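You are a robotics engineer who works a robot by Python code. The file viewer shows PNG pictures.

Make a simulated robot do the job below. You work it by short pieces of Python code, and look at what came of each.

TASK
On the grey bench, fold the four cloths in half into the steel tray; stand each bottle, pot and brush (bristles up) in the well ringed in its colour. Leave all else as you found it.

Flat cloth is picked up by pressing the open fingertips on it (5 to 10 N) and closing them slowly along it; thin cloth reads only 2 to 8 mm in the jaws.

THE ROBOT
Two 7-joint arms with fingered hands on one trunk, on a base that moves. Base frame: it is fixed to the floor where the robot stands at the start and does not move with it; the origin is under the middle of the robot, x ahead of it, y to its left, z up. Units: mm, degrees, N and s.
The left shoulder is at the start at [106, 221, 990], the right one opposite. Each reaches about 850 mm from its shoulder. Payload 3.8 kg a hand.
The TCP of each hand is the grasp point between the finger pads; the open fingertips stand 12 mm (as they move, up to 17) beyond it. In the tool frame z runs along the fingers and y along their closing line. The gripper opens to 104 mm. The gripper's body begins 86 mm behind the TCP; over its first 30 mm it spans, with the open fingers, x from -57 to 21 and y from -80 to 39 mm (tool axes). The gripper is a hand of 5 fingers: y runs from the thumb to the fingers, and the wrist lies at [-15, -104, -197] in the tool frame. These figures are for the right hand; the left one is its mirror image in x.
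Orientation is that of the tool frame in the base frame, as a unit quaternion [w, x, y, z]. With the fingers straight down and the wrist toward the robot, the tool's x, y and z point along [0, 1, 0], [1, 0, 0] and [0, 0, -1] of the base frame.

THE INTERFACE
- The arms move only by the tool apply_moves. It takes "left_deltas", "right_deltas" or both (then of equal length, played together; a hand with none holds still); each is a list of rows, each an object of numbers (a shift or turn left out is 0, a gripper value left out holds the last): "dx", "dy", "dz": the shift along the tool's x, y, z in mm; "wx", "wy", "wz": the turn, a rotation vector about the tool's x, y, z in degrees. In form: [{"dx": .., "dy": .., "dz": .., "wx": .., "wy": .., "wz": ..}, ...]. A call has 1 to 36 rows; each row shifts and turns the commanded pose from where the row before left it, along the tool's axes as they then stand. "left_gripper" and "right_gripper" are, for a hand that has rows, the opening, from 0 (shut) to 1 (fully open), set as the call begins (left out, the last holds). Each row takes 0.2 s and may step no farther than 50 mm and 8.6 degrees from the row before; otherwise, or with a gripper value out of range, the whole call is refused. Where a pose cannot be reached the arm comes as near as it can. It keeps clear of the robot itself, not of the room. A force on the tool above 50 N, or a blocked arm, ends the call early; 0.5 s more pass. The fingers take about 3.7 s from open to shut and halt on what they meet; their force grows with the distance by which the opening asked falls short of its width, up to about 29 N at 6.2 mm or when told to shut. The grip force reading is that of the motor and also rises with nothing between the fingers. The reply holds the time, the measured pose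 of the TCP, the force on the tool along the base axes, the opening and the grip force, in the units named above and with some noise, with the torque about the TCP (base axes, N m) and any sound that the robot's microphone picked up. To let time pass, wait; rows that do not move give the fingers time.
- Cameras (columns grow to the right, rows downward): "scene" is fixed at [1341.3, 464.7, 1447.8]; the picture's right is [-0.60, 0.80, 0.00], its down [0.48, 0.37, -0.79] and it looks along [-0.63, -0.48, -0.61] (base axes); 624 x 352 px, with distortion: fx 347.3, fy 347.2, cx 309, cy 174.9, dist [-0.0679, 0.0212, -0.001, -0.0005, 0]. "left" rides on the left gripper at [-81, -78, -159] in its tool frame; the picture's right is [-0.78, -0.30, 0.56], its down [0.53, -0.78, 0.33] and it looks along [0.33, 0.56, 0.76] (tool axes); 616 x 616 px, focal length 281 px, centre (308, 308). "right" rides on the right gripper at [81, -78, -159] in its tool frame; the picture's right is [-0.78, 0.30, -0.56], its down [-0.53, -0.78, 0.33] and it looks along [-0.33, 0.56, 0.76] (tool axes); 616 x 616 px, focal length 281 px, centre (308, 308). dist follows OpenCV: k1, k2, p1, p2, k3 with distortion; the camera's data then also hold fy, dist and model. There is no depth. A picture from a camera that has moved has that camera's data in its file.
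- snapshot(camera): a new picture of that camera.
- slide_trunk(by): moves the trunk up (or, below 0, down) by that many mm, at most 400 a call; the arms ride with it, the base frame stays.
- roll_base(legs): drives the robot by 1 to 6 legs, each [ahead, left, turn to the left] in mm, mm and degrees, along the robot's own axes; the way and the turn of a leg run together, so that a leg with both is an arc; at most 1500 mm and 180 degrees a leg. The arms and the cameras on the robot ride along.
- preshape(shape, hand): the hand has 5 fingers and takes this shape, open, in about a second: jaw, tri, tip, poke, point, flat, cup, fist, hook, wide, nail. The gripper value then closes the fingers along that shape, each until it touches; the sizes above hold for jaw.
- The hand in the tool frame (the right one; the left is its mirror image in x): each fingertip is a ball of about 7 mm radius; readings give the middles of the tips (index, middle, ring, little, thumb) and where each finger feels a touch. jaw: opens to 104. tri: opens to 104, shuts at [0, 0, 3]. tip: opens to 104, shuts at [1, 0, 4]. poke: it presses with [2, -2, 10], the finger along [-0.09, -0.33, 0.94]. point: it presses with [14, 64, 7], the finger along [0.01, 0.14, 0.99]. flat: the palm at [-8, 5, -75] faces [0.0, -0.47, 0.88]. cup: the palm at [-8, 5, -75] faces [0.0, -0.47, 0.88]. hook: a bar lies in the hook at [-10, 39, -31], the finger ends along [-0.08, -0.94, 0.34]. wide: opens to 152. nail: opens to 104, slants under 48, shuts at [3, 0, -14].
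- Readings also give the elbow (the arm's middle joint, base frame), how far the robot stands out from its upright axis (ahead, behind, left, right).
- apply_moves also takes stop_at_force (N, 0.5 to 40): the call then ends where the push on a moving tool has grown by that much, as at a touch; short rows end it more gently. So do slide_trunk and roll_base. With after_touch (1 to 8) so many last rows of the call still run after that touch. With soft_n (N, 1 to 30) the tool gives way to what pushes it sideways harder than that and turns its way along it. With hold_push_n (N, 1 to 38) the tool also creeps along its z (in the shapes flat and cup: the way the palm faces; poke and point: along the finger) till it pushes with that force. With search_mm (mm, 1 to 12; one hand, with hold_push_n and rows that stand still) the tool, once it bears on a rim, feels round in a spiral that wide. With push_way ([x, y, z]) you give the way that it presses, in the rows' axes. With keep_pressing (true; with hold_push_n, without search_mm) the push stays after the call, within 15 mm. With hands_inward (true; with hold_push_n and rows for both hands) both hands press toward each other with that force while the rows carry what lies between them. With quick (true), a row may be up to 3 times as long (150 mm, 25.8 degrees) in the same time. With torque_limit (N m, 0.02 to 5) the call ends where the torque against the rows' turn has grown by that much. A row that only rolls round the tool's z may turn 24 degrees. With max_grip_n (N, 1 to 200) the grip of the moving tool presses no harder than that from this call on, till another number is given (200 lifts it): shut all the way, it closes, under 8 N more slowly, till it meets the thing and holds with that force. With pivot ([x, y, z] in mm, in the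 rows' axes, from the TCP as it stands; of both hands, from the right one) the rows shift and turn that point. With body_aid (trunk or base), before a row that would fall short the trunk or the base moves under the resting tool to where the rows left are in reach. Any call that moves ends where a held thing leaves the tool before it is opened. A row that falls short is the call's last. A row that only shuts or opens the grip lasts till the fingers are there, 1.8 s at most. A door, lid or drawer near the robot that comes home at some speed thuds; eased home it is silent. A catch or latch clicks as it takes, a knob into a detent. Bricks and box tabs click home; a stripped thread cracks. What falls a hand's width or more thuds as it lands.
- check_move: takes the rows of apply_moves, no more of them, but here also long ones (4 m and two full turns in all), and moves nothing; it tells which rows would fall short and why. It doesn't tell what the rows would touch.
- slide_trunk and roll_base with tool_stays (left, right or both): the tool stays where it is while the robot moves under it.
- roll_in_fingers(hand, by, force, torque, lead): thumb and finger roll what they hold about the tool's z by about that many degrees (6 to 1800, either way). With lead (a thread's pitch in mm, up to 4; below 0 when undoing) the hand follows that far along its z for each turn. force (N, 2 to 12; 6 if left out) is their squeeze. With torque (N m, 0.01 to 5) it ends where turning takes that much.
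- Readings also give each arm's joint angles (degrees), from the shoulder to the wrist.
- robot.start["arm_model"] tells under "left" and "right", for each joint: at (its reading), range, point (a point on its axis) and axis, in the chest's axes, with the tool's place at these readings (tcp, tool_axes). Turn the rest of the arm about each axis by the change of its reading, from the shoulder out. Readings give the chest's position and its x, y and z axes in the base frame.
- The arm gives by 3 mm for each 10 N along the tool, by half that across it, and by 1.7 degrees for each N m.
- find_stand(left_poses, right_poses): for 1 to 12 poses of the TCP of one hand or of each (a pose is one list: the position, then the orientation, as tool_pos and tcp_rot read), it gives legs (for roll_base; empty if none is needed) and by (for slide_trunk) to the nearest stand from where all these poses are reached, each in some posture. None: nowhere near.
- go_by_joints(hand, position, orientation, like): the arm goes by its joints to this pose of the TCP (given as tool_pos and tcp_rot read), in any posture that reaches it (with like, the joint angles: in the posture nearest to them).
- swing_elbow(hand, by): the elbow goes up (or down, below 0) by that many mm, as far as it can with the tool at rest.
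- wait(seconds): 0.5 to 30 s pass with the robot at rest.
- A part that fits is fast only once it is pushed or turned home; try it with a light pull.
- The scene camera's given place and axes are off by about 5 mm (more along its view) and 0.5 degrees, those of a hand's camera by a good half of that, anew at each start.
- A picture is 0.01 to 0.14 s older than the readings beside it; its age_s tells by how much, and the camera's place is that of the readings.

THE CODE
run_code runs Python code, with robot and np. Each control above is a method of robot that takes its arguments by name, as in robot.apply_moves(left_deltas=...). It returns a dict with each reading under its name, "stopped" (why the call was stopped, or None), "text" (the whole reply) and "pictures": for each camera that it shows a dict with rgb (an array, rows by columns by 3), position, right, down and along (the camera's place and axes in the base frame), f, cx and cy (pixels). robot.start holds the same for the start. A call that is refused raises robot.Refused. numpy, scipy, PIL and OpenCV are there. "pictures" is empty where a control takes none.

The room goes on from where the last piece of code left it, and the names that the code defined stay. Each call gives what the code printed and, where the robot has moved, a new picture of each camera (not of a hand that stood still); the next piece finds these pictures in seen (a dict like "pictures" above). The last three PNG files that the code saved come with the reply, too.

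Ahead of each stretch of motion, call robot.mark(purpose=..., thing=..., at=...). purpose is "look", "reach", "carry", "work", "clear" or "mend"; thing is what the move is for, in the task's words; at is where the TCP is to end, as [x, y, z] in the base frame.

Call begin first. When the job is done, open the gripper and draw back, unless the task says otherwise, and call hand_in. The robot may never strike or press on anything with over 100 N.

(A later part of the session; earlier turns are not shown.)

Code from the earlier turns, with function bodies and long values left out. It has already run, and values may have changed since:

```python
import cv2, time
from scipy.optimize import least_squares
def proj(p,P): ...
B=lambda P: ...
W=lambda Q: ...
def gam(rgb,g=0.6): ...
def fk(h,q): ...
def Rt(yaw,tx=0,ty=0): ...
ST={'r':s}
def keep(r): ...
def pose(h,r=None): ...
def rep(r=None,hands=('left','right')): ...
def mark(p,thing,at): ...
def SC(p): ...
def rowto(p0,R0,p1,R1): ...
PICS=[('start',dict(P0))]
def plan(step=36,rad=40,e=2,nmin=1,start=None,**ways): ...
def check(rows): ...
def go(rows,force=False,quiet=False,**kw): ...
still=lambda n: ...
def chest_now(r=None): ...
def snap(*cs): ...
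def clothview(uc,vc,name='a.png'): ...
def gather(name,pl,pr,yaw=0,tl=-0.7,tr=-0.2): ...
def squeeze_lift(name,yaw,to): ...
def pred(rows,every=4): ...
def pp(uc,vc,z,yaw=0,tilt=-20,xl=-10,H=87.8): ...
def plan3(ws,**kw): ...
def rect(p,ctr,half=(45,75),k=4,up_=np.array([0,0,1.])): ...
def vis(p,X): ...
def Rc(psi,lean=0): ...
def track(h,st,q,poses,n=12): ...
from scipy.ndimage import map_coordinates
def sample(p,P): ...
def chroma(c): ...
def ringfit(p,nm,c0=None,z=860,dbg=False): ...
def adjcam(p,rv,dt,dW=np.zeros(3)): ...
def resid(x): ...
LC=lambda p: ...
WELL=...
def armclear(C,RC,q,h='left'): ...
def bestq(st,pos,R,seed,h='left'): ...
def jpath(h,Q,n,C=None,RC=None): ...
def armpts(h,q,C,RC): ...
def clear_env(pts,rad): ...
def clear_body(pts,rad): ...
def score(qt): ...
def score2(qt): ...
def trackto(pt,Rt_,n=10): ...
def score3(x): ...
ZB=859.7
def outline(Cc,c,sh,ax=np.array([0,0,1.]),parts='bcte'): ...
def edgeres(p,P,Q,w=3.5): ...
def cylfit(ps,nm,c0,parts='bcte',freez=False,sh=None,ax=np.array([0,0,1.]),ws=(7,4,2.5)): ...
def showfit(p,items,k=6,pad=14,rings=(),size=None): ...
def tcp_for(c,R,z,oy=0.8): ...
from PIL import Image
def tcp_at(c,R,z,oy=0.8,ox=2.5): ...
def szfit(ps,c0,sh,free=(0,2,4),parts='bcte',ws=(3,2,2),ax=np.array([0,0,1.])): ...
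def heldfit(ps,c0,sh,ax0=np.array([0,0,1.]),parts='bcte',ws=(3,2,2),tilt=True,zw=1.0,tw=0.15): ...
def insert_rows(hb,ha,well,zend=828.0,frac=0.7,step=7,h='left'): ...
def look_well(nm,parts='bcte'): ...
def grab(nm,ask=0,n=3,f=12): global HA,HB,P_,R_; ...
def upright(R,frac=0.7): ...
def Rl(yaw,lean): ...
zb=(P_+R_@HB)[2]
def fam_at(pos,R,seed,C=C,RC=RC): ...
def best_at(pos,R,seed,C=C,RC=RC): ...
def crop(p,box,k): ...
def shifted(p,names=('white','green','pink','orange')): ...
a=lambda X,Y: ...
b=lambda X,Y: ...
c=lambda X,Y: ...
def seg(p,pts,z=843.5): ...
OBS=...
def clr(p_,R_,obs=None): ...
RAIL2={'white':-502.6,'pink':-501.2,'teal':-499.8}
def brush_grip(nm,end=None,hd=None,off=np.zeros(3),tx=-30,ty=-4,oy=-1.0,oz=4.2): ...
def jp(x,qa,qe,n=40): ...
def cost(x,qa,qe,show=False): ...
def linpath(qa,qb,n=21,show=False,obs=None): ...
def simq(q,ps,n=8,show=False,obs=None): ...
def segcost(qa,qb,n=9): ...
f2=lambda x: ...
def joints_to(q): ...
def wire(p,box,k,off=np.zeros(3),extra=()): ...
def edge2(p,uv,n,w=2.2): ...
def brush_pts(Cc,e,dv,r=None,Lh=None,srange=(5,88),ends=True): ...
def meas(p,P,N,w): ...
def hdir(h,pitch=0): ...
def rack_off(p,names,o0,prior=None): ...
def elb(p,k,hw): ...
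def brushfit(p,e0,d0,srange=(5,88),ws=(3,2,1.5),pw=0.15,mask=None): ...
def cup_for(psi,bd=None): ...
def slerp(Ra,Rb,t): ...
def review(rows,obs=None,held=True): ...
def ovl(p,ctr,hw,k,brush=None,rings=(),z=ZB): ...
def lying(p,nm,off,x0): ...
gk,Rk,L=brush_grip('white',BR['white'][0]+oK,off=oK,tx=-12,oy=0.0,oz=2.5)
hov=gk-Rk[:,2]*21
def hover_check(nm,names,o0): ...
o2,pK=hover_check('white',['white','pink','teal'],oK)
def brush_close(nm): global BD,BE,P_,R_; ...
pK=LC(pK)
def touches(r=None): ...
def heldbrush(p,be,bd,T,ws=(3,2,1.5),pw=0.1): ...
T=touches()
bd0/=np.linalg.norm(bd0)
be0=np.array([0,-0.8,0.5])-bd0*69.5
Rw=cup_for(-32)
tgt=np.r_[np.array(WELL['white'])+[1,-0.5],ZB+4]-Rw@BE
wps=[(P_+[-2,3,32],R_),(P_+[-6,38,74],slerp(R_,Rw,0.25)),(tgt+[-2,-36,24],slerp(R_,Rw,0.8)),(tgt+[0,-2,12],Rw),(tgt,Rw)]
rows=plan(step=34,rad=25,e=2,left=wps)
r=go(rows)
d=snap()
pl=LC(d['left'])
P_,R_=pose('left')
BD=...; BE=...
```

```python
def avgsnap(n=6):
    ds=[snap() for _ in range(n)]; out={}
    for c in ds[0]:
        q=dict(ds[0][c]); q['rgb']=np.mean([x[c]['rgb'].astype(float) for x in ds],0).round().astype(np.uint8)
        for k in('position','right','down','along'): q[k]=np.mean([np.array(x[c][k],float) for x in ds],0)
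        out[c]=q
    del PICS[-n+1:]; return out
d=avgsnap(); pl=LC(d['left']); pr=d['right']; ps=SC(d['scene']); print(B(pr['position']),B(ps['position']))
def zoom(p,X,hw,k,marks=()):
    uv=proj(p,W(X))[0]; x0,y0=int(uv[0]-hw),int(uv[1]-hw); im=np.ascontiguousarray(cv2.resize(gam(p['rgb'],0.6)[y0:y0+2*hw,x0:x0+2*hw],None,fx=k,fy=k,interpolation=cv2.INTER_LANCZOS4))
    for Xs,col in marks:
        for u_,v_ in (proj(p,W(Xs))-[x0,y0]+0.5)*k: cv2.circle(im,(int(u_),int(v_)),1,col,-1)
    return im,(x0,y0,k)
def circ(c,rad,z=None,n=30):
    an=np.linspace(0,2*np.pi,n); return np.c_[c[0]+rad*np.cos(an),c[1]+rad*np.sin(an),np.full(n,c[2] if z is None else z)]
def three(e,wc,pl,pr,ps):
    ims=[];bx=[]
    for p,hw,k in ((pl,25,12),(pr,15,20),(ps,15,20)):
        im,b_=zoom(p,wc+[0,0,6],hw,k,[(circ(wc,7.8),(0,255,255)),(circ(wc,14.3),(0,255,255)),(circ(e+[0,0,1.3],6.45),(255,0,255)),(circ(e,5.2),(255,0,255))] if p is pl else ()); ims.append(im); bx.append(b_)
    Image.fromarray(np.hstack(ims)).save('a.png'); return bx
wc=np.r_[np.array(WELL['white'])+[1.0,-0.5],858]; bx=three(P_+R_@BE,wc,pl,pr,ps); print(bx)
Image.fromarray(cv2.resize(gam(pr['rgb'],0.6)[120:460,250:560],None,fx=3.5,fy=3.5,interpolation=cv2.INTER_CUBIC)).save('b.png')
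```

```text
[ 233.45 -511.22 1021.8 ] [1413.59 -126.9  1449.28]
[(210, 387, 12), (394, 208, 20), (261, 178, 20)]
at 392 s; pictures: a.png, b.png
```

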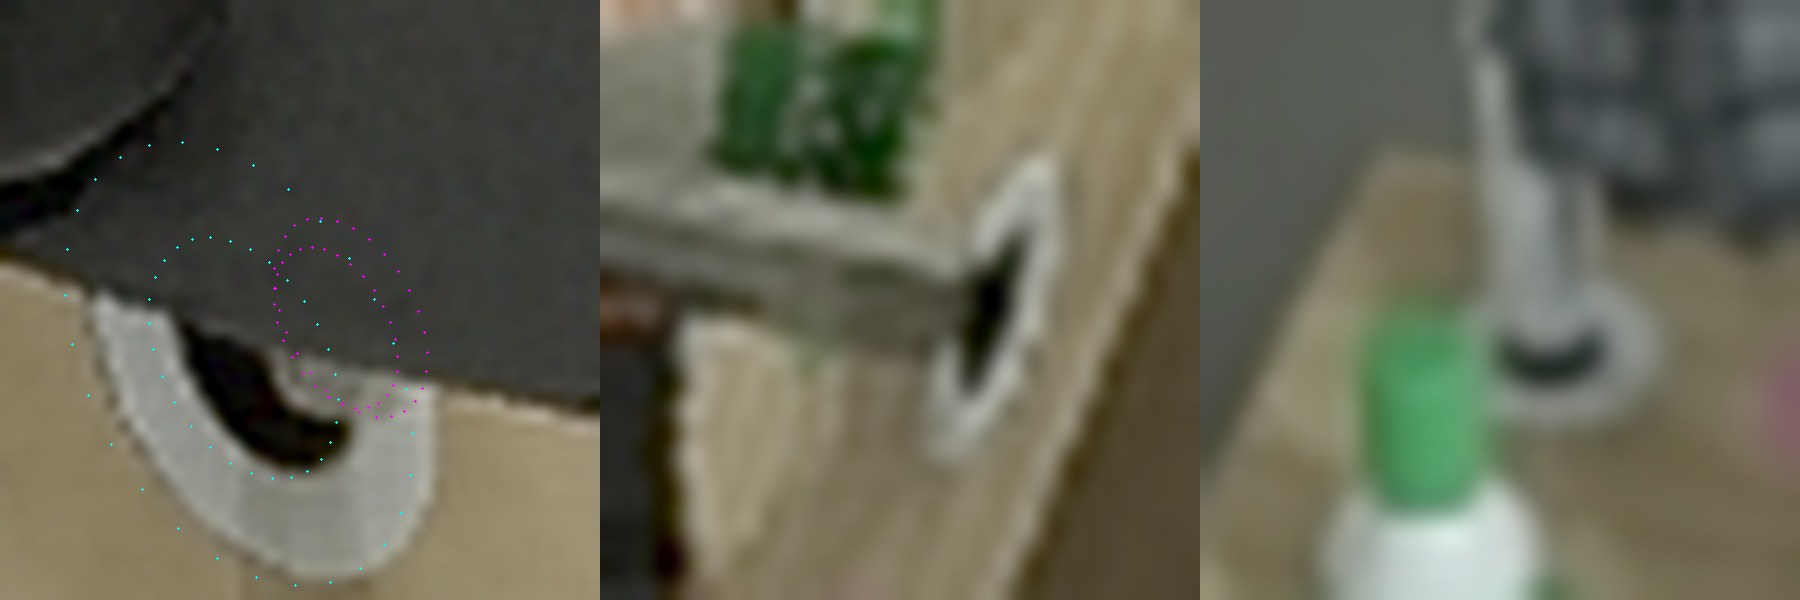

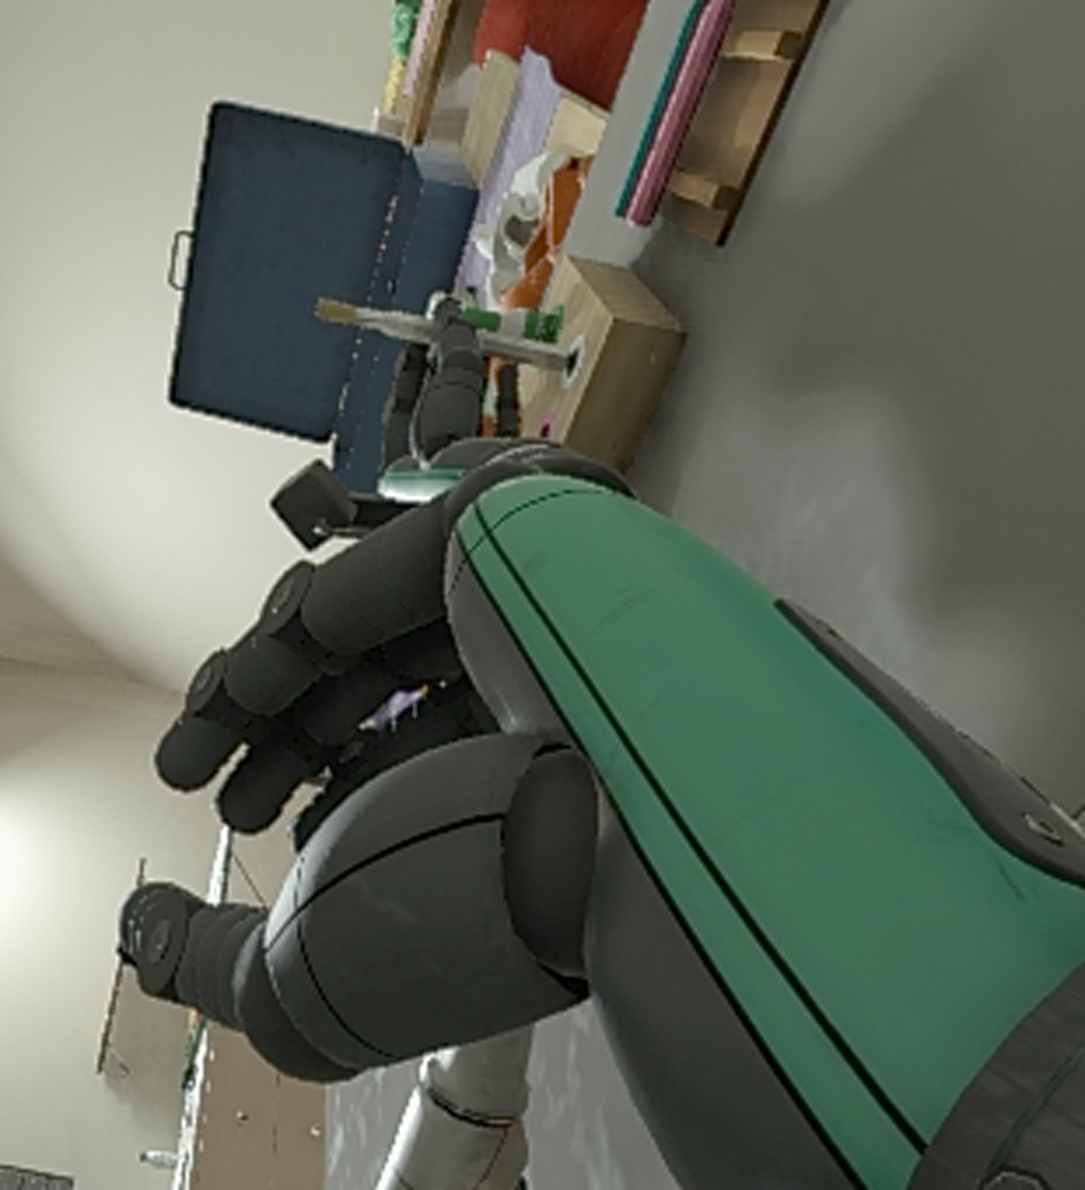

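```python
P_,R_=pose('left'); e_=P_+R_@BE
def line_rows(ps): return {'left_deltas':[rowto(*a,*b) for a,b in zip(ps[:-1],ps[1:])]}
dd=np.array([-0.2,0.7,0])
ps_=[(P_,R_)]+[(P_+dd-[0,0,z],R_) for z in (2,5,8,12,16,19,22,24.5)]
r=go(line_rows(ps_),stop_at_force=2.5)
P_,R_=pose('left'); print('end',P_+R_@BE)
d=avgsnap(3); pl=LC(d['left']); bx=three(P_+R_@BE,wc+[0,0,1.5],pl,d['right'],SC(d['scene']))
```

```text
t 393.6 stopped stopped in row 7 (left hand): the force on the tool changed by as much as was asked; the commanded pose now lies on the row's line, as far along as the tool got stand [ 189.  -238.5  -50.9] chest [ 188.04 -233.17 1198.6 ]
  left [ 773.98 -356.5   916.8 ] yaw 57.7 z [0.838, -0.54, 0.078] F [-0.48 -0.33  0.6 ] T [-0.065, 0.047, -0.001] gap 9.3 gf 7.8
    q [-11  12  -8 106  90  66   2] el [395.9  -50.97 911.1 ] tips [[-6.2, 10.1, 4.7], [11.4, 9.6, 2.9], [27.2, 8.1, 0.1], [43.3, 6.0, -12.5], [-0.4, -13.1, 1.9]]
   left_touch [[-6.1, 5.0, 1.9], [10.0, 4.5, 0.0], [27.3, 2.1, -0.7], [57.0, 18.5, -60.0], [-0.4, -7.8, 0.2]]
   left joints allow a turn about the tool's z of [360.0, -80.0]
   stops so far 2, the hardest at 75 N
   stopped in row 7 (left hand) the force on the tool changed by as much as was asked; the commanded pose now lies on the row's line, as far along as the tool got
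end [ 773.93 -357.9   848.03]
at 394 s; pictures: scene, left, a.png
```

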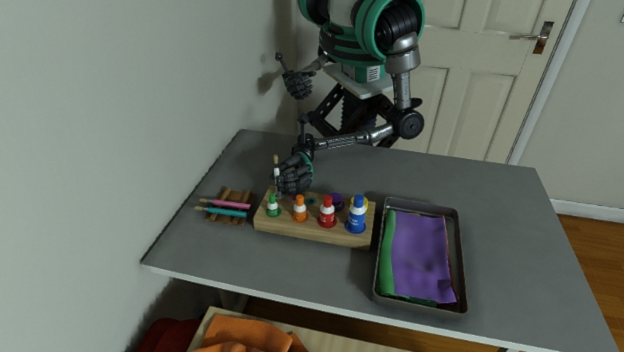

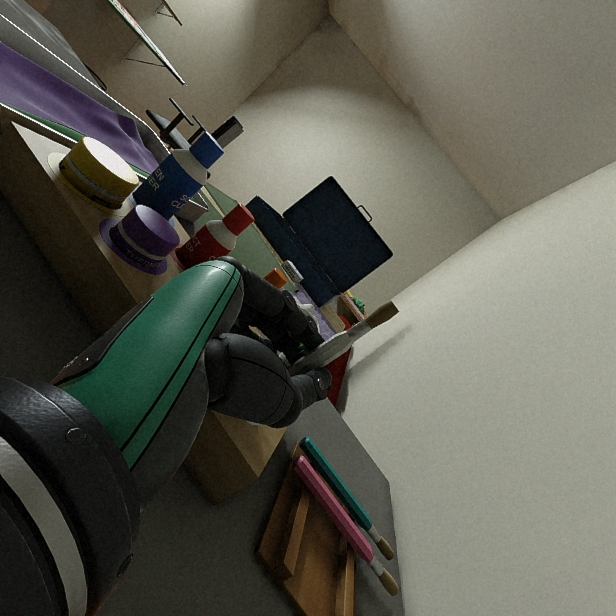

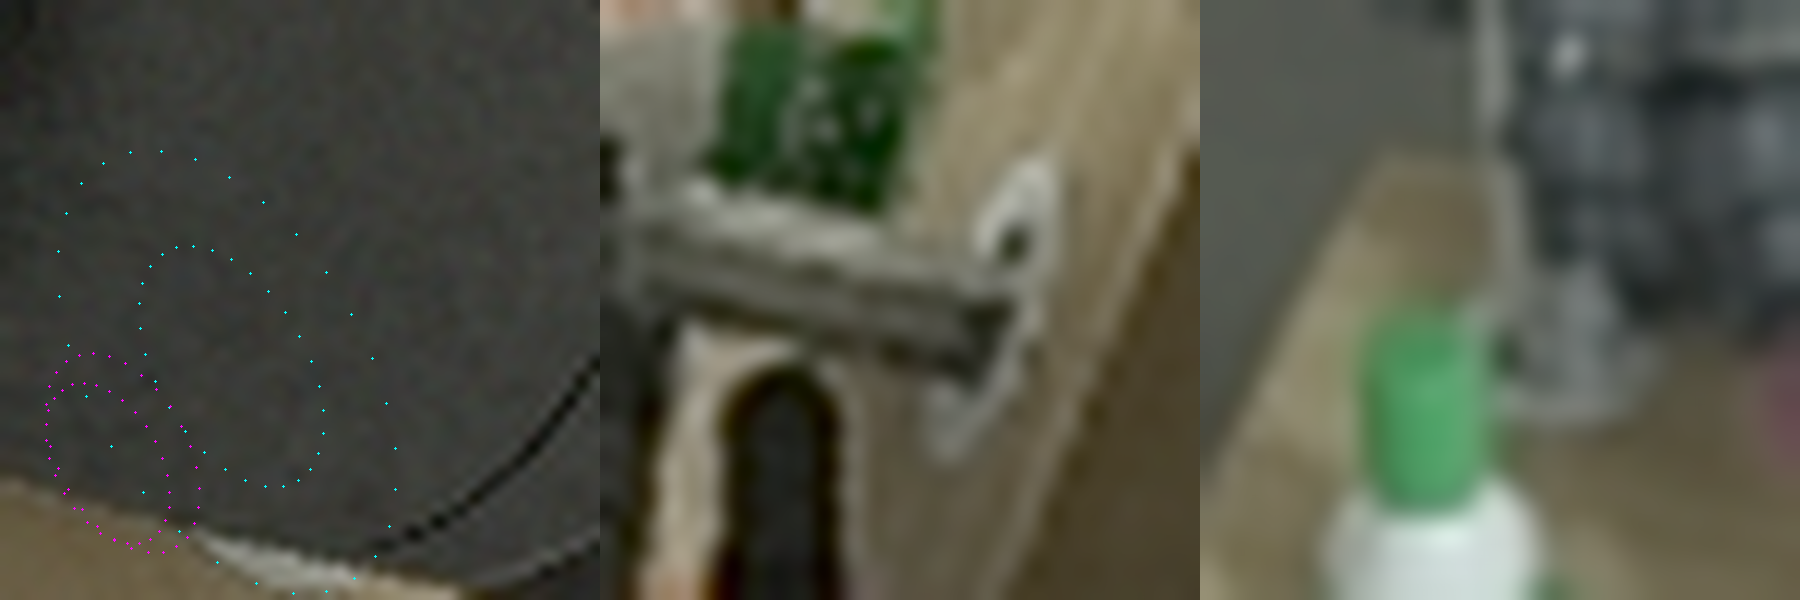

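```python
mark('clear','white brush',P_-R_[:,2]*35+[0,0,8])
r=keep(robot.apply_moves(left_deltas=still(2),left_gripper=19/104)); rep(hands=['left'])
d=snap(); pl=LC(d['left']); P_,R_=pose('left')
Image.fromarray(np.hstack([ovl(pl,P_+[0,0,10],70,5,(np.r_[wc[:2],831.],np.array([0,0,1.]))),ovl(d['right'],P_+[0,0,-20],50,7)])).save('a.png')
o3=rack_off(pl,['teal'],np.array([1.,-0.5,-1.5]),prior=np.array([1.,-0.5,-1.5])); print(o3,[lying(pl,'pink',o3[0],(u0,-421.3,2.4)) for u0 in (808,812,815)])
```

```text
t 395.0 stopped None stand [ 189.  -238.6  -50.9] chest [ 188.04 -233.17 1198.7 ]
  left [ 773.85 -356.55  916.7 ] yaw 57.7 z [0.838, -0.54, 0.08] F [-0.69 -0.57  0.7 ] T [-0.077, 0.054, -0.031] gap 16.5 gf 0.0
    q [-11  12  -8 106  90  66   2] el [395.9  -50.97 911.1 ] tips [[-6.2, 14.5, 4.0], [11.3, 14.1, 3.0], [27.7, 12.6, 0.2], [41.5, 11.4, -13.3], [-0.4, -15.6, 3.3]]
   left_mean force [-0.45, -0.65, 0.46]
   left_touch [None, None, None, [56.4, 20.9, -63.7], None]
   right_mean force [1.33, 2.26, 0.22]
   left joints allow a turn about the tool's z of [360.0, -80.0]
   stops so far 2, the hardest at 75 N
(array([ 0.97, -1.32, -2.71]), 0.44, array([0.72, 0.35, 0.44])) [(array([ 808.79, -422.38,    3.95]), 0.15), (array([ 815.78, -424.44,    3.26]), 0.24), (array([ 815.79, -425.75,    3.56]), 0.17)]
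at 395 s; pictures: scene, left, a.png
```

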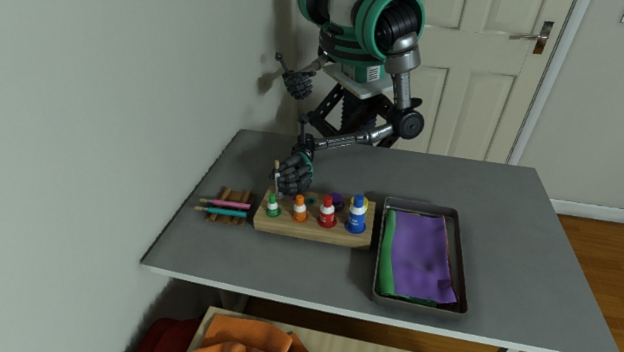

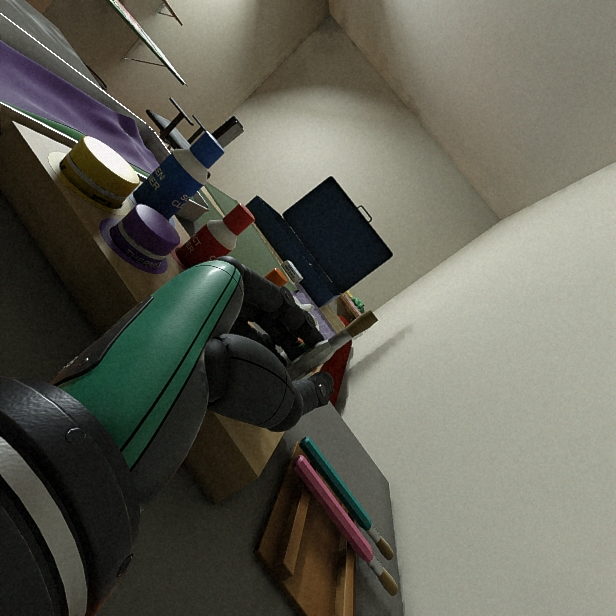

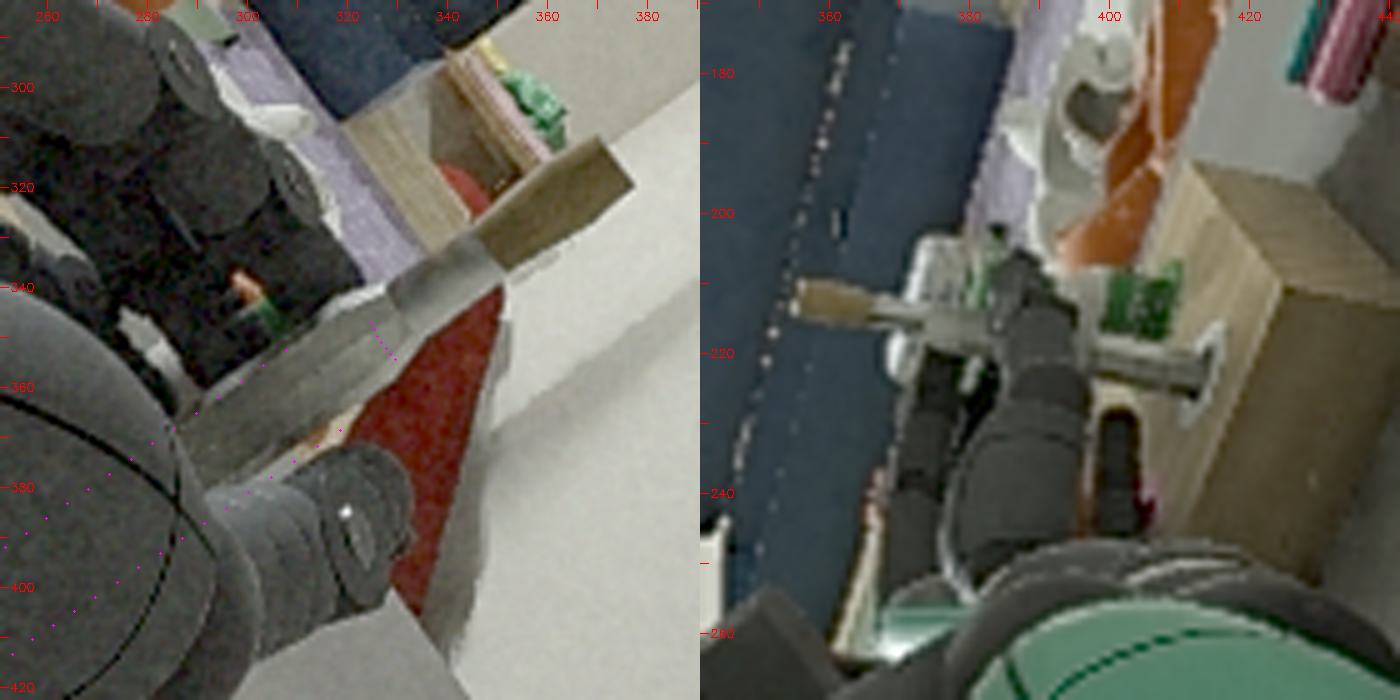

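```python
OBS.append(((772,-357),9,972))
ZOFF=np.array([0,0,-2.0])
pH=LC([dd for t,dd in PICS if abs(t-384.2)<0.15][-1]['left']); pG=LC([dd for t,dd in PICS if abs(t-387.6)<0.15][-1]['left'])
print('hover',[lying(pH,k,ZOFF,(u0,v0,2.5)) for k,u0,v0 in (('white',768,-424),('pink',802,-423),('teal',842,-421))])
print('grip',[lying(pG,k,ZOFF,(u0,v0,2.5)) for k,u0,v0 in (('pink',812,-423),('teal',842,-421))])
def grip_at(x,nm,oy=0.5,oz=1.8,tx=-12):
    e=np.r_[x[:2],841.6]; dv=hdir(x[2]); L=(e[1]-(RAIL2[nm]-1.8+11.5))/-dv[1]; R=Rt(x[2],tx,-4); return e+dv*L-R@[0,oy,oz],R,L
gk,Rk,L=grip_at(np.array([812.5,-423,2.6]),'pink'); hov=gk-Rk[:,2]*21; print(gk,L)
P_,R_=pose('left'); zb=R_[:,2]*[1,1,0]
wps=[(P_-zb*32+[0,0,9],R_),(np.array([722,-365,932.]),slerp(R_,Rk,0.25)),(np.array([735,-440,925.]),slerp(R_,Rk,0.62)),(gk-Rk[:,2]*46+[-8,6,0],slerp(R_,Rk,0.95)),(hov,Rk)]
rows=plan(step=34,rad=25,e=2,left=wps); print(check(rows)); review(rows,held=False)
```

```text
Traceback (most recent call last):
  File "code186", line 3, in <module>
    pH=LC([dd for t,dd in PICS if abs(t-384.2)<0.15][-1]['left']); pG=LC([dd for t,dd in PICS if abs(t-387.6)<0.15][-1]['left'])
                                      ~^~~~~~
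TypeError: unsupported operand type(s) for -: 'str' and 'float'
at 395 s; pictures: none, as the robot has not moved
```

```python
getp=lambda t0:LC([dd for t,dd in PICS if not isinstance(t,str) and abs(t-t0)<0.15 and 'left' in dd][-1]['left'])
pH=getp(384.2); pG=getp(387.6)
print('hover',[lying(pH,k,ZOFF,(u0,v0,2.5)) for k,u0,v0 in (('white',768,-424),('pink',802,-423),('teal',842,-421))])
print('grip',[lying(pG,k,ZOFF,(u0,v0,2.5)) for k,u0,v0 in (('pink',812,-423),('teal',842,-421))])
def grip_at(x,nm,oy=0.5,oz=1.8,tx=-12):
    e=np.r_[x[:2],841.6]; dv=hdir(x[2]); L=(e[1]-(RAIL2[nm]-1.8+11.5))/-dv[1]; R=Rt(x[2],tx,-4); return e+dv*L-R@[0,oy,oz],R,L
gk,Rk,L=grip_at(np.array([812.5,-423,2.6]),'pink'); hov=gk-Rk[:,2]*21; print(gk,L)
P_,R_=pose('left'); zb=R_[:,2]*[1,1,0]
wps=[(P_-zb*32+[0,0,9],R_),(np.array([722,-365,932.]),slerp(R_,Rk,0.25)),(np.array([735,-440,925.]),slerp(R_,Rk,0.62)),(gk-Rk[:,2]*46+[-8,6,0],slerp(R_,Rk,0.95)),(hov,Rk)]
rows=plan(step=34,rad=25,e=2,left=wps); print(check(rows)); review(rows,held=False); print(OBS)
```

```text
hover [(array([ 770.73, -424.43,    1.36]), 0.26), (array([ 801.36, -423.4 ,    3.05]), 0.25), (array([ 841.89, -421.4 ,    1.98]), 0.41)]
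grip [(array([ 813.21, -423.26,    2.1 ]), 0.48), (array([ 843.  , -421.66,    2.26]), 0.38)]
[ 814.74 -491.41  843.25] 68.57058863540976
every row is in reach
[ 765. -351.  920.] [-12  12  -8 108  90  67   2] el 913.0 wall 225 bench 15 block 4 obs 6 
[ 750. -342.  925.] [-16  11  -9 112  89  68   2] el 917.0 wall 234 bench 20 block 12 obs 15 
[ 740. -346.  927.] [-18  12  -9 116  92  65  -7] el 920.0 wall 231 bench 35 block 21 obs 14 
[ 734. -353.  929.] [-19  11  -9 120  96  63 -16] el 922.0 wall 225 bench 50 block 27 obs 12 
[ 727. -360.  931.] [-20  11  -9 123 100  62 -26] el 923.0 wall 219 bench 61 block 32 obs 13 
[ 723. -369.  931.] [-20  11  -9 126 105  62 -37] el 922.0 wall 211 bench 71 block 37 obs 15 
[ 725. -382.  930.] [-17  10  -9 127 111  62 -47] el 918.0 wall 199 bench 77 block 39 obs 14 
[ 727. -396.  929.] [-14  10  -9 127 118  63 -58] el 914.0 wall 186 bench 80 block 42 obs 15 
[ 730. -410.  928.] [-11  10  -9 127 124  66 -68] el 910.0 wall 168 bench 83 block 44 obs 19 
[ 732. -423.  927.] [ -6  10 -10 126 129  69 -78] el 907.0 wall 147 bench 86 block 47 obs 19 
[ 736. -437.  925.] [ -2  10 -10 124 134  73 -86] el 905.0 wall 126 bench 85 block 49 obs 15 
[ 745. -447.  919.] [  3  10 -10 121 138  76 -94] el 906.0 wall 107 bench 79 block 48 obs 12 
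[ 758. -456.  912.] [   8   11   -9  117  143   79 -101] el 909.0 wall 89 bench 72 block 46 obs 12 
[ 770. -464.  904.] [  13   11   -9  113  147   81 -107] el 914.0 wall 70 bench 65 block 46 obs 18 
[ 783. -473.  896.] [  18   12   -9  107  150   84 -113] el 922.0 wall 51 bench 58 block 48 obs 28 
[ 796. -482.  888.] [  23   12   -9  101  153   85 -118] el 931.0 wall 32 bench 50 block 51 obs 46 
[ 805. -487.  873.] [  26   12  -10   95  154   85 -119] el 937.0 wall 20 bench 36 block 50 obs 59 
[ 810. -490.  864.] [  27   12  -10   92  155   84 -120] el 940.0 wall 15 bench 27 block 49 obs 66 
[((831, -352), 12, 913), ((831, -285), 14, 923), ((831, -220), 16, 932), ((832, -153), 18, 946), ((771, -212), 19, 886), ((772, -153), 21, 886), ((772, -357), 9, 972)]
at 395 s; pictures: scene
```

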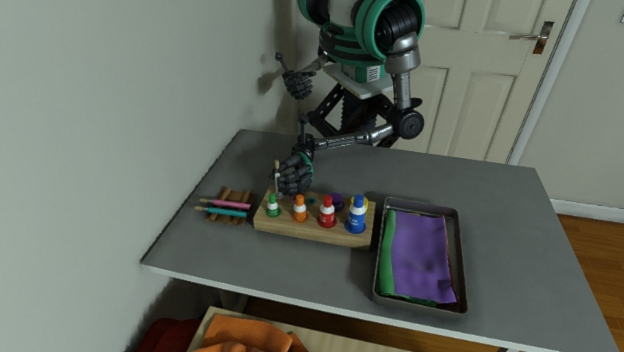

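```python
wps=[(P_-zb*36+[0,0,9],R_),(np.array([708,-366,930.]),slerp(R_,Rk,0.25)),(np.array([724,-452,920.]),slerp(R_,Rk,0.64)),(gk-Rk[:,2]*46+[-8,4,0],slerp(R_,Rk,0.95)),(hov,Rk)]
rows=plan(step=34,rad=25,e=2,left=wps); review(rows,held=False)
mark('reach','pink brush',gk)
r=go(rows)
def chromafit(p,nm,x0,off=ZOFF,box=(240,260,440,440),col=None):
    """lying brush by its colour mask: silhouette from the half level of the colour"""
    x=np.array(x0,float); Cc=B(p['position']); im=p['rgb'].astype(np.float32)
    f_={'pink':im[...,0]-im[...,1]*1.0+0.8*(im[...,2]-im[...,1]),'teal':im[...,1]+im[...,2]-2*im[...,0]}[nm]/(im.sum(-1)+25)
    f_=cv2.GaussianBlur(f_,(0,0),0.6)
    for w in (6,4,2.5):
        Pn,Nn=brush_pts(Cc,np.r_[x[:2],843.6]+off,hdir(x[2])); uv=proj(p,W(Pn)); n=proj(p,W(Pn+Nn*.5))-uv; n/=np.linalg.norm(n,axis=1)[:,None]
        ts=np.arange(-w-1.5,w+1.51,0.25); X=uv[:,None]+n[:,None]*ts[None,:,None]; v=map_coordinates(f_,[X[...,1],X[...,0]],order=1); G=v[:,:-8]-v[:,8:]; j=G.argmax(1); g_=G.max(1)
        ok=(g_>0.07)&(j>0)&(j<G.shape[1]-1); e=uv+n*ts[4:-4][j][:,None]
        f=least_squares(lambda y:np.r_[(((proj(p,W(brush_pts(Cc,np.r_[y[:2],843.6]+off,hdir(y[2]))[0]))-e)*n).sum(1))[ok],(y[2]-2.5)*0.7],x,loss='cauchy',f_scale=0.6); x=f.x
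    return x,round(float(np.median(abs(f.fun))),2),int(ok.sum())
d=avgsnap(3); pK=LC(d['left'])
fp_=chromafit(pK,'pink',(813,-423,2.6)); ft_=chromafit(pK,'teal',(842,-421,2.4)); print(fp_,ft_,lying(pK,'pink',ZOFF,fp_[0]),lying(pK,'teal',ZOFF,ft_[0]))
Image.fromarray(wire(pK,(250,270,430,440),7,np.array([0.5,-2,-2]),[brush_pts(B(pK['position']),np.r_[x[:2],841.6],hdir(x[2]))[0]-[0.5,-2,-2] for x in (fp_[0],ft_[0])])).save('a.png')
```

```text
[ 765. -351.  919.] [-12  12  -8 108  90  67   2] el 913.0 wall 225 bench 14 block 4 obs 6 
[ 749. -342.  924.] [-16  11  -9 112  89  68   2] el 917.0 wall 235 bench 19 block 11 obs 17 
[ 735. -344.  927.] [-19  11  -9 116  91  66  -6] el 921.0 wall 233 bench 33 block 21 obs 19 
[ 726. -352.  928.] [-20  11 -10 120  94  64 -15] el 923.0 wall 226 bench 48 block 26 obs 20 
[ 716. -360.  929.] [-21  11 -10 124  98  63 -24] el 925.0 wall 219 bench 59 block 33 obs 24 
[ 710. -369.  929.] [-21  10 -11 126 103  62 -35] el 924.0 wall 210 bench 69 block 39 obs 28 
[ 711. -384.  928.] [-19   9 -11 127 108  62 -46] el 919.0 wall 197 bench 75 block 40 obs 28 
[ 714. -399.  926.] [-15   9 -11 127 114  63 -57] el 914.0 wall 184 bench 77 block 41 obs 29 
[ 717. -414.  924.] [-12   8 -11 127 120  66 -67] el 910.0 wall 165 bench 79 block 42 obs 32 
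[ 720. -429.  923.] [ -7   8 -11 126 125  69 -77] el 906.0 wall 142 bench 82 block 44 obs 32 
[ 723. -443.  921.] [ -2   7 -12 124 130  72 -86] el 904.0 wall 119 bench 81 block 46 obs 29 
[ 731. -455.  917.] [  3   7 -11 121 135  76 -94] el 904.0 wall 99 bench 77 block 47 obs 27 
[ 747. -462.  910.] [   7    8  -10  117  140   78 -101] el 907.0 wall 82 bench 71 block 47 obs 25 
[ 763. -469.  903.] [  12    9   -9  113  144   81 -108] el 912.0 wall 65 bench 64 block 48 obs 24 
[ 779. -477.  896.] [  18    9   -8  107  148   83 -114] el 919.0 wall 48 bench 58 block 50 obs 32 
[ 795. -484.  888.] [  23   10   -8  101  151   84 -119] el 929.0 wall 30 bench 50 block 53 obs 47 
[ 805. -488.  873.] [  25   10   -8   95  152   84 -121] el 935.0 wall 20 bench 36 block 50 obs 60 
[ 810. -490.  864.] [  27   10   -8   92  153   83 -122] el 938.0 wall 15 bench 27 block 49 obs 66 
t 399.1 stopped None stand [ 189.  -238.6  -50.9] chest [ 188.22 -233.26 1198.7 ]
  left [ 810.18 -489.64  863.  ] yaw 2.6 z [0.208, -0.063, -0.976] F [-0.53 -0.2   0.8 ] T [-0.011, 0.046, -0.02] gap 18.6 gf 0.1
    q [  27   12  -10   93  155   84 -120] el [ 512.42 -192.03  940.1 ] tips [[-6.1, 16.1, 3.9], [10.6, 16.0, 4.1], [28.2, 16.6, -0.6], [42.5, 18.6, -11.7], [0.5, -17.5, 3.1]]
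   left joints allow a turn about the tool's z of [20.0, -110.0]
   stops so far 2, the hardest at 75 N
(array([ 817.07, -424.02,   -1.16]), 0.46, 25) (array([ 842.49, -421.82,    2.58]), 0.28, 32) (array([ 813.17, -423.45,    2.35]), 0.22) (array([ 841.98, -421.93,    2.76]), 0.42)
at 399 s; pictures: scene, left, a.png
```

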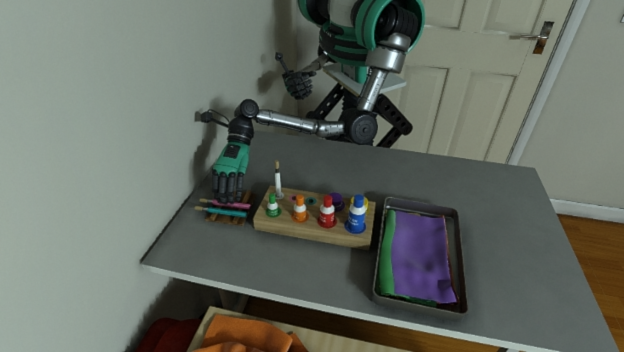

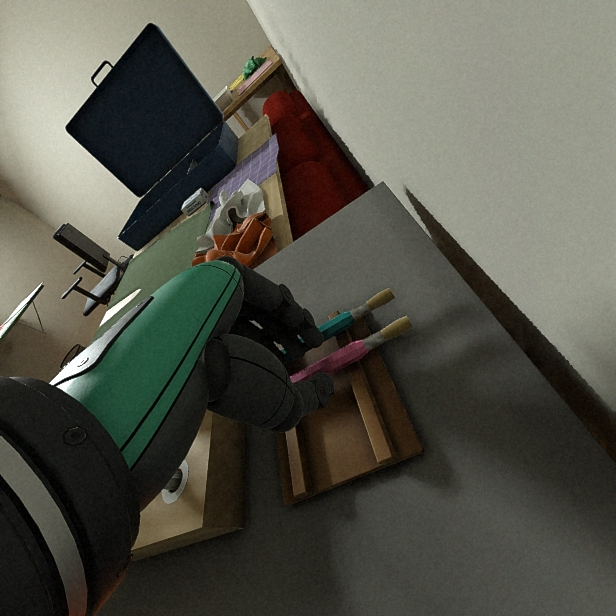

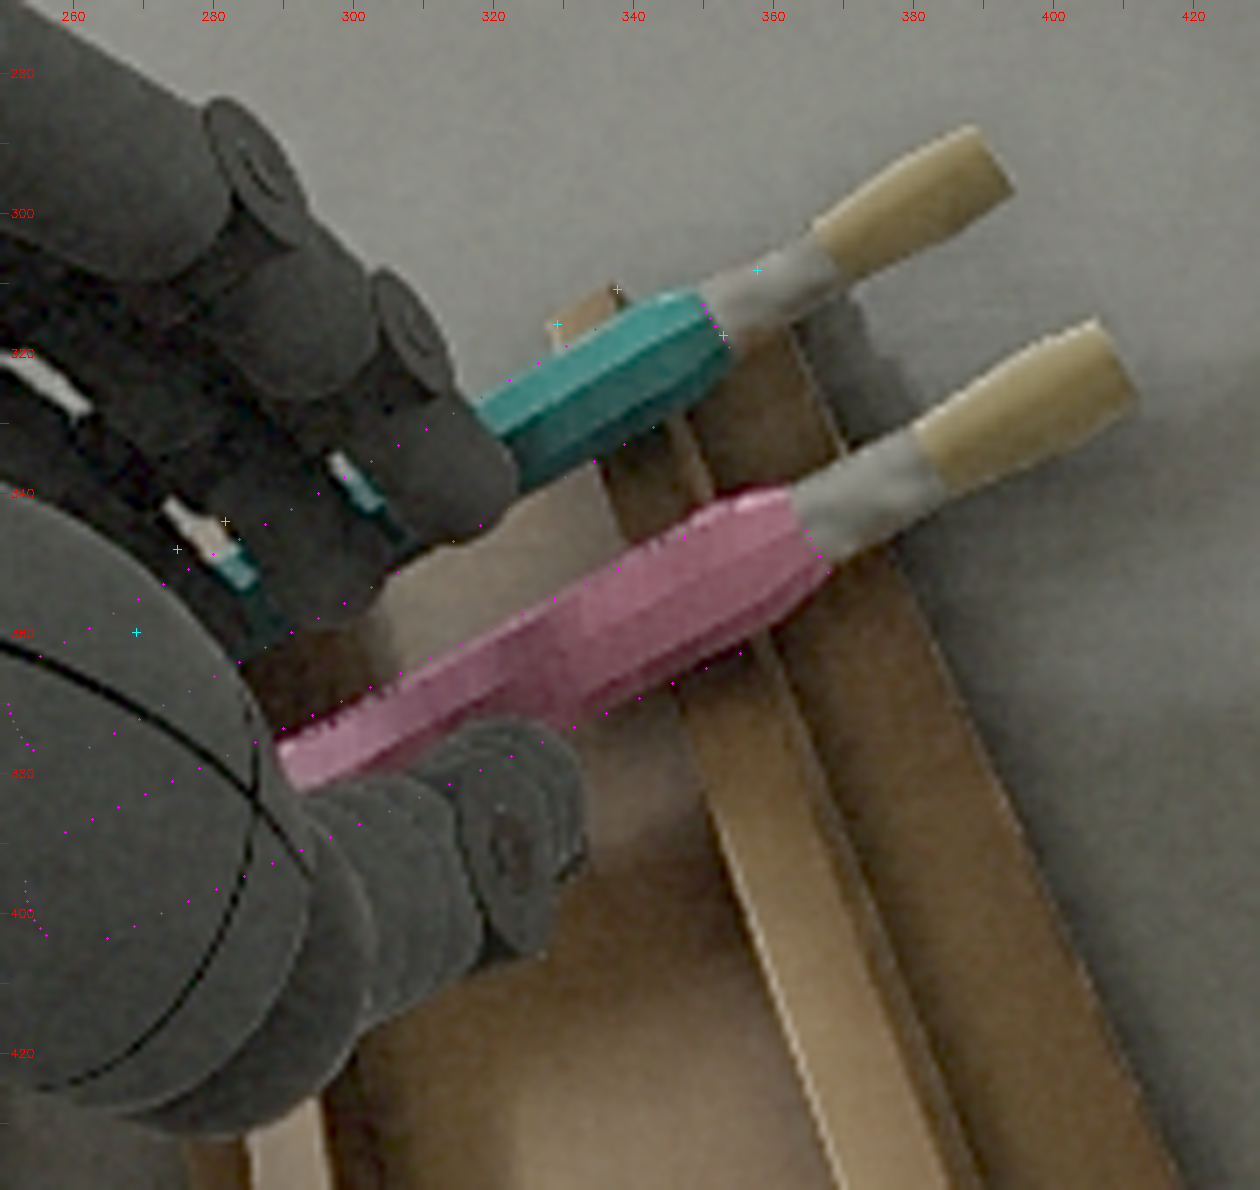

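```python
xp=np.array([813.2,-423.45,2.35]); gk,Rk,L=grip_at(xp,'pink',oy=1.5,oz=1.7); print(gk,L)
P_,R_=pose('left')
ps_=[(P_,R_)]+[(gk-Rk[:,2]*z,Rk) for z in (15,9,4,0)]
r=go(line_rows(ps_),stop_at_force=3); rep(hands=['left'])
def close_on(x,L):
    global BE,BD,P_,R_,pK
    r=keep(robot.apply_moves(left_deltas=still(2),left_gripper=3/104,max_grip_n=9)); rep(hands=['left'])
    d=avgsnap(3); pK=LC(d['left']); P_,R_=pose('left')
    bd0=np.array([-1,0.1,0.07]); bd0/=np.linalg.norm(bd0); BE,BD=heldbrush(pK,np.array([0,-0.6,0.5])-bd0*(L+0.7),bd0,touches())
    print('end now',P_+R_@BE,np.round(R_@BD,3).tolist()); Image.fromarray(ovl(pK,P_+[0,-20,0],80,7,(P_+R_@BE,R_@BD))).save('a.png')
if np.linalg.norm(pose('left')[0]-gk)<2: close_on(xp,L)
```

```text
[ 814.17 -491.46  842.95] 68.10727869417089
t 400.3 stopped None stand [ 189.  -238.6  -50.9] chest [ 188.13 -233.21 1198.7 ]
  left [ 814.94 -492.    843.2 ] yaw 2.6 z [0.21, -0.06, -0.976] F [-0.36 -0.06  1.1 ] T [0.003, 0.041, -0.022] gap 18.6 gf 0.0
    q [  27   12  -10   89  154   81 -118] el [ 511.45 -191.48  939.  ] tips [[-6.1, 16.1, 3.9], [10.6, 16.0, 4.1], [28.2, 16.6, -0.6], [42.5, 18.6, -11.7], [0.5, -17.5, 3.1]]
   left_touch [[-8.0, 16.8, 11.7], None, None, None, None]
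   left joints allow a turn about the tool's z of [20.0, -90.0]
   stops so far 2, the hardest at 75 N
t 400.3 stopped None stand [ 189.  -238.6  -50.9] chest [ 188.13 -233.21 1198.7 ]
  left [ 814.94 -492.    843.2 ] yaw 2.6 z [0.21, -0.06, -0.976] F [-0.36 -0.06  1.1 ] T [0.003, 0.041, -0.022] gap 18.6 gf 0.0
    q [  27   12  -10   89  154   81 -118] el [ 511.45 -191.48  939.  ] tips [[-6.1, 16.1, 3.9], [10.6, 16.0, 4.1], [28.2, 16.6, -0.6], [42.5, 18.6, -11.7], [0.5, -17.5, 3.1]]
   left_touch [[-8.0, 16.8, 11.7], None, None, None, None]
   left joints allow a turn about the tool's z of [20.0, -90.0]
   stops so far 2, the hardest at 75 N
t 401.7 stopped None stand [ 189.  -238.6  -50.9] chest [ 187.81 -232.96 1198.7 ]
  left [ 814.61 -491.74  843.9 ] yaw 2.6 z [0.213, -0.06, -0.975] F [0.16 0.36 2.3 ] T [-0.041, -0.007, -0.009] gap 7.8 gf 9.1
    q [  27   12  -10   89  154   81 -118] el [ 511.45 -191.48  939.  ] tips [[-6.4, 11.8, 3.9], [11.2, 10.3, 4.0], [28.3, 7.3, -0.4], [41.3, 6.6, -11.9], [-1.4, -12.5, 3.6]]
   left_mean force [0.18, -0.02, 1.98]
   left_touch [[-8.6, 9.2, 6.3], [10.1, 4.3, 2.2], [27.3, 1.7, 0.5], None, [-0.7, -7.0, 2.2]]
   right_mean force [1.27, 2.12, 0.04]
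   left joints allow a turn about the tool's z of [20.0, -90.0]
   stops so far 2, the hardest at 75 N
end [ 68.2 -11.1  -4.6] dir [-0.982, 0.165, 0.093] med 0.21 axis [[1.3, 2.4], [0.3, 1.9], [-1.5, 0.8], [-4.4, -0.8]]
end now [ 800.64 -423.94  841.39] [0.211, -0.977, 0.011]
at 402 s; pictures: scene, left, a.png
```

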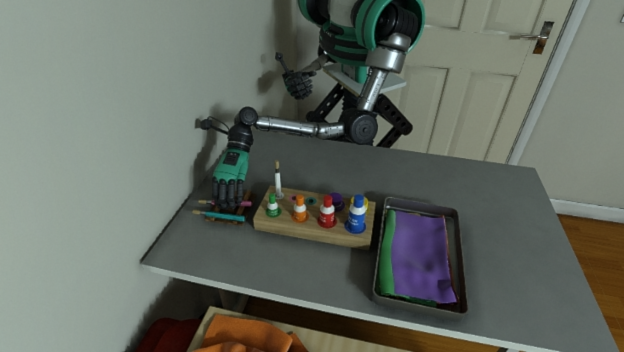

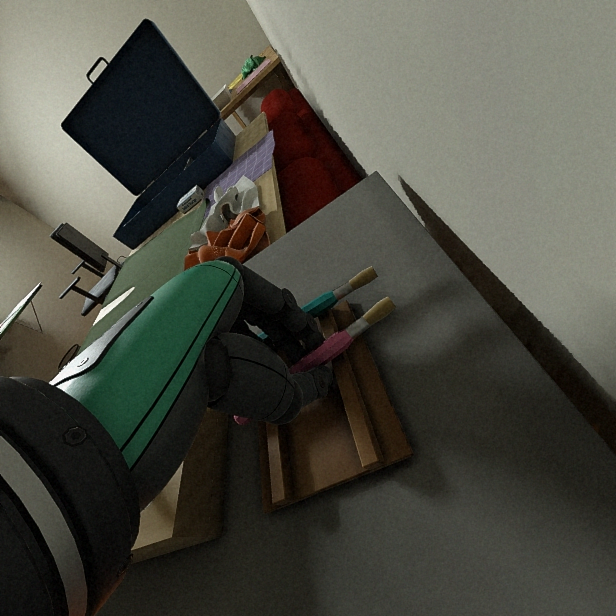

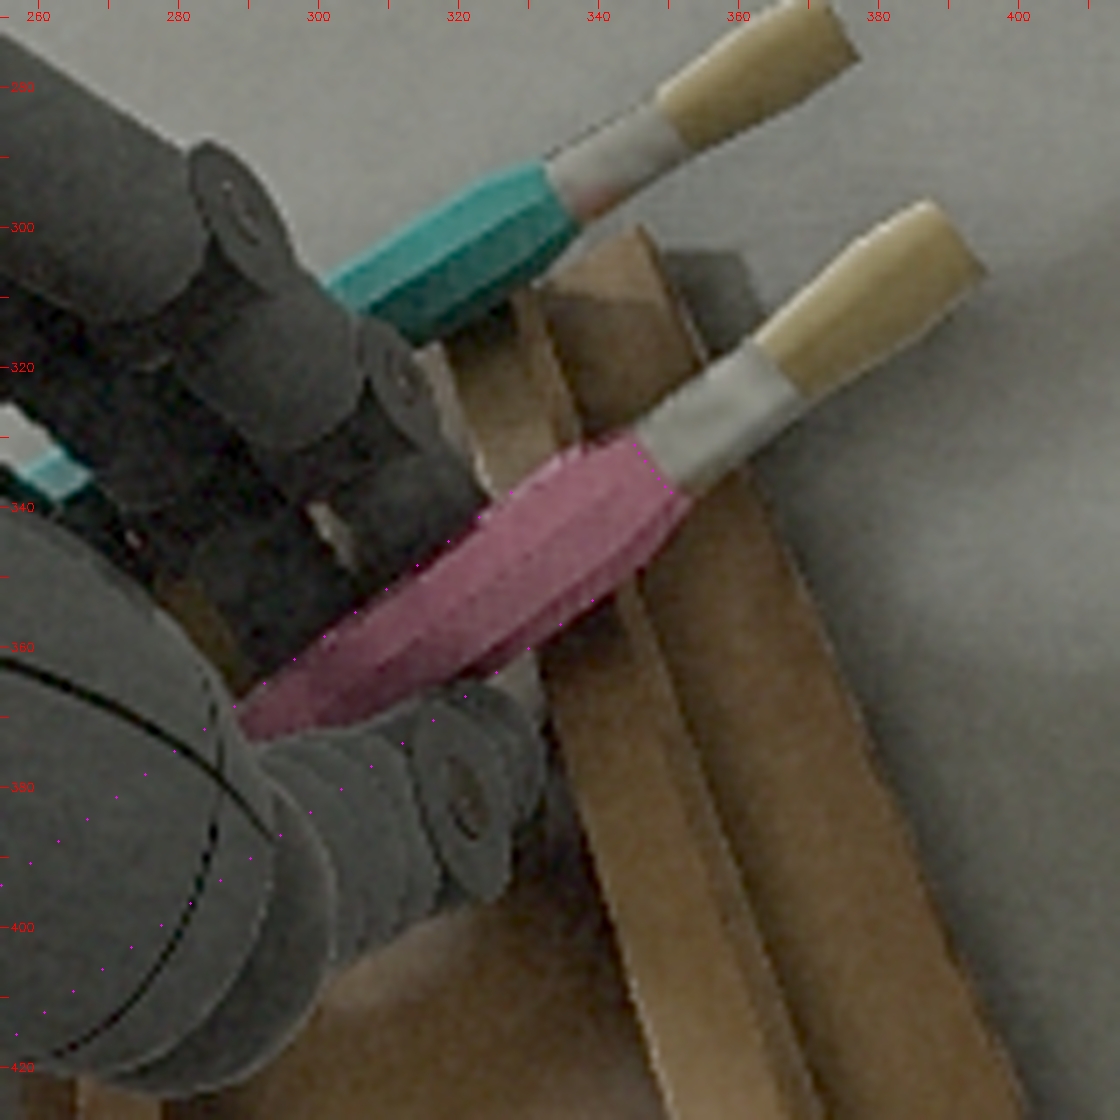

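```python
d=snap('right'); pr=d['right']; r=ST['r']; qn=np.array(r['left_joint angles'],float); C,RC=chest_now(); _,_,Pj,Aj=fk('left',qn); wr=C+RC@Pj[5]; a6=RC@Aj[5]; a7=RC@Aj[6]; P_,R_=pose('left')
print('wrist',wr,P_+R_@[15,-104,-197],'j6 axis',a6,'j7',a7)
def ring3(c,ax,rad,n=28):
    e1=np.cross(ax,[0.2,0.3,0.9]); e1/=np.linalg.norm(e1); e2=np.cross(ax,e1); an=np.linspace(0,2*np.pi,n); return c+rad*(np.cos(an)[:,None]*e1+np.sin(an)[:,None]*e2)
if (a7@(P_-wr))<0: a7=-a7
im,_=zoom(pr,wr+[30,0,-30],85,7,[(ring3(wr+a6*38,a6,26),(255,0,255)),(ring3(wr-a6*38,a6,26),(255,0,255)),(ring3(wr+a7*60,a7,38),(0,255,255)),(wr[None],(255,255,0))]); Image.fromarray(im).save('a.png')
print('teal',lying(pK,'teal',ZOFF,(852,-422,2.5)),lying(pK,'teal',ZOFF,(858,-422,2.5)),chromafit(pK,'teal',(855,-422,2.5)))
```

```text
wrist [ 669.97 -469.55 1013.87] [ 670.62 -469.6  1013.1 ] j6 axis [0.56 0.54 0.63] j7 [-0.76  0.02  0.65]
teal (array([ 852.19, -422.76,    0.47]), 0.35) (array([ 857.59, -421.28,    1.15]), 0.42) (array([ 856.  , -421.09,    3.08]), 0.29, 23)
at 402 s; pictures: a.png
```

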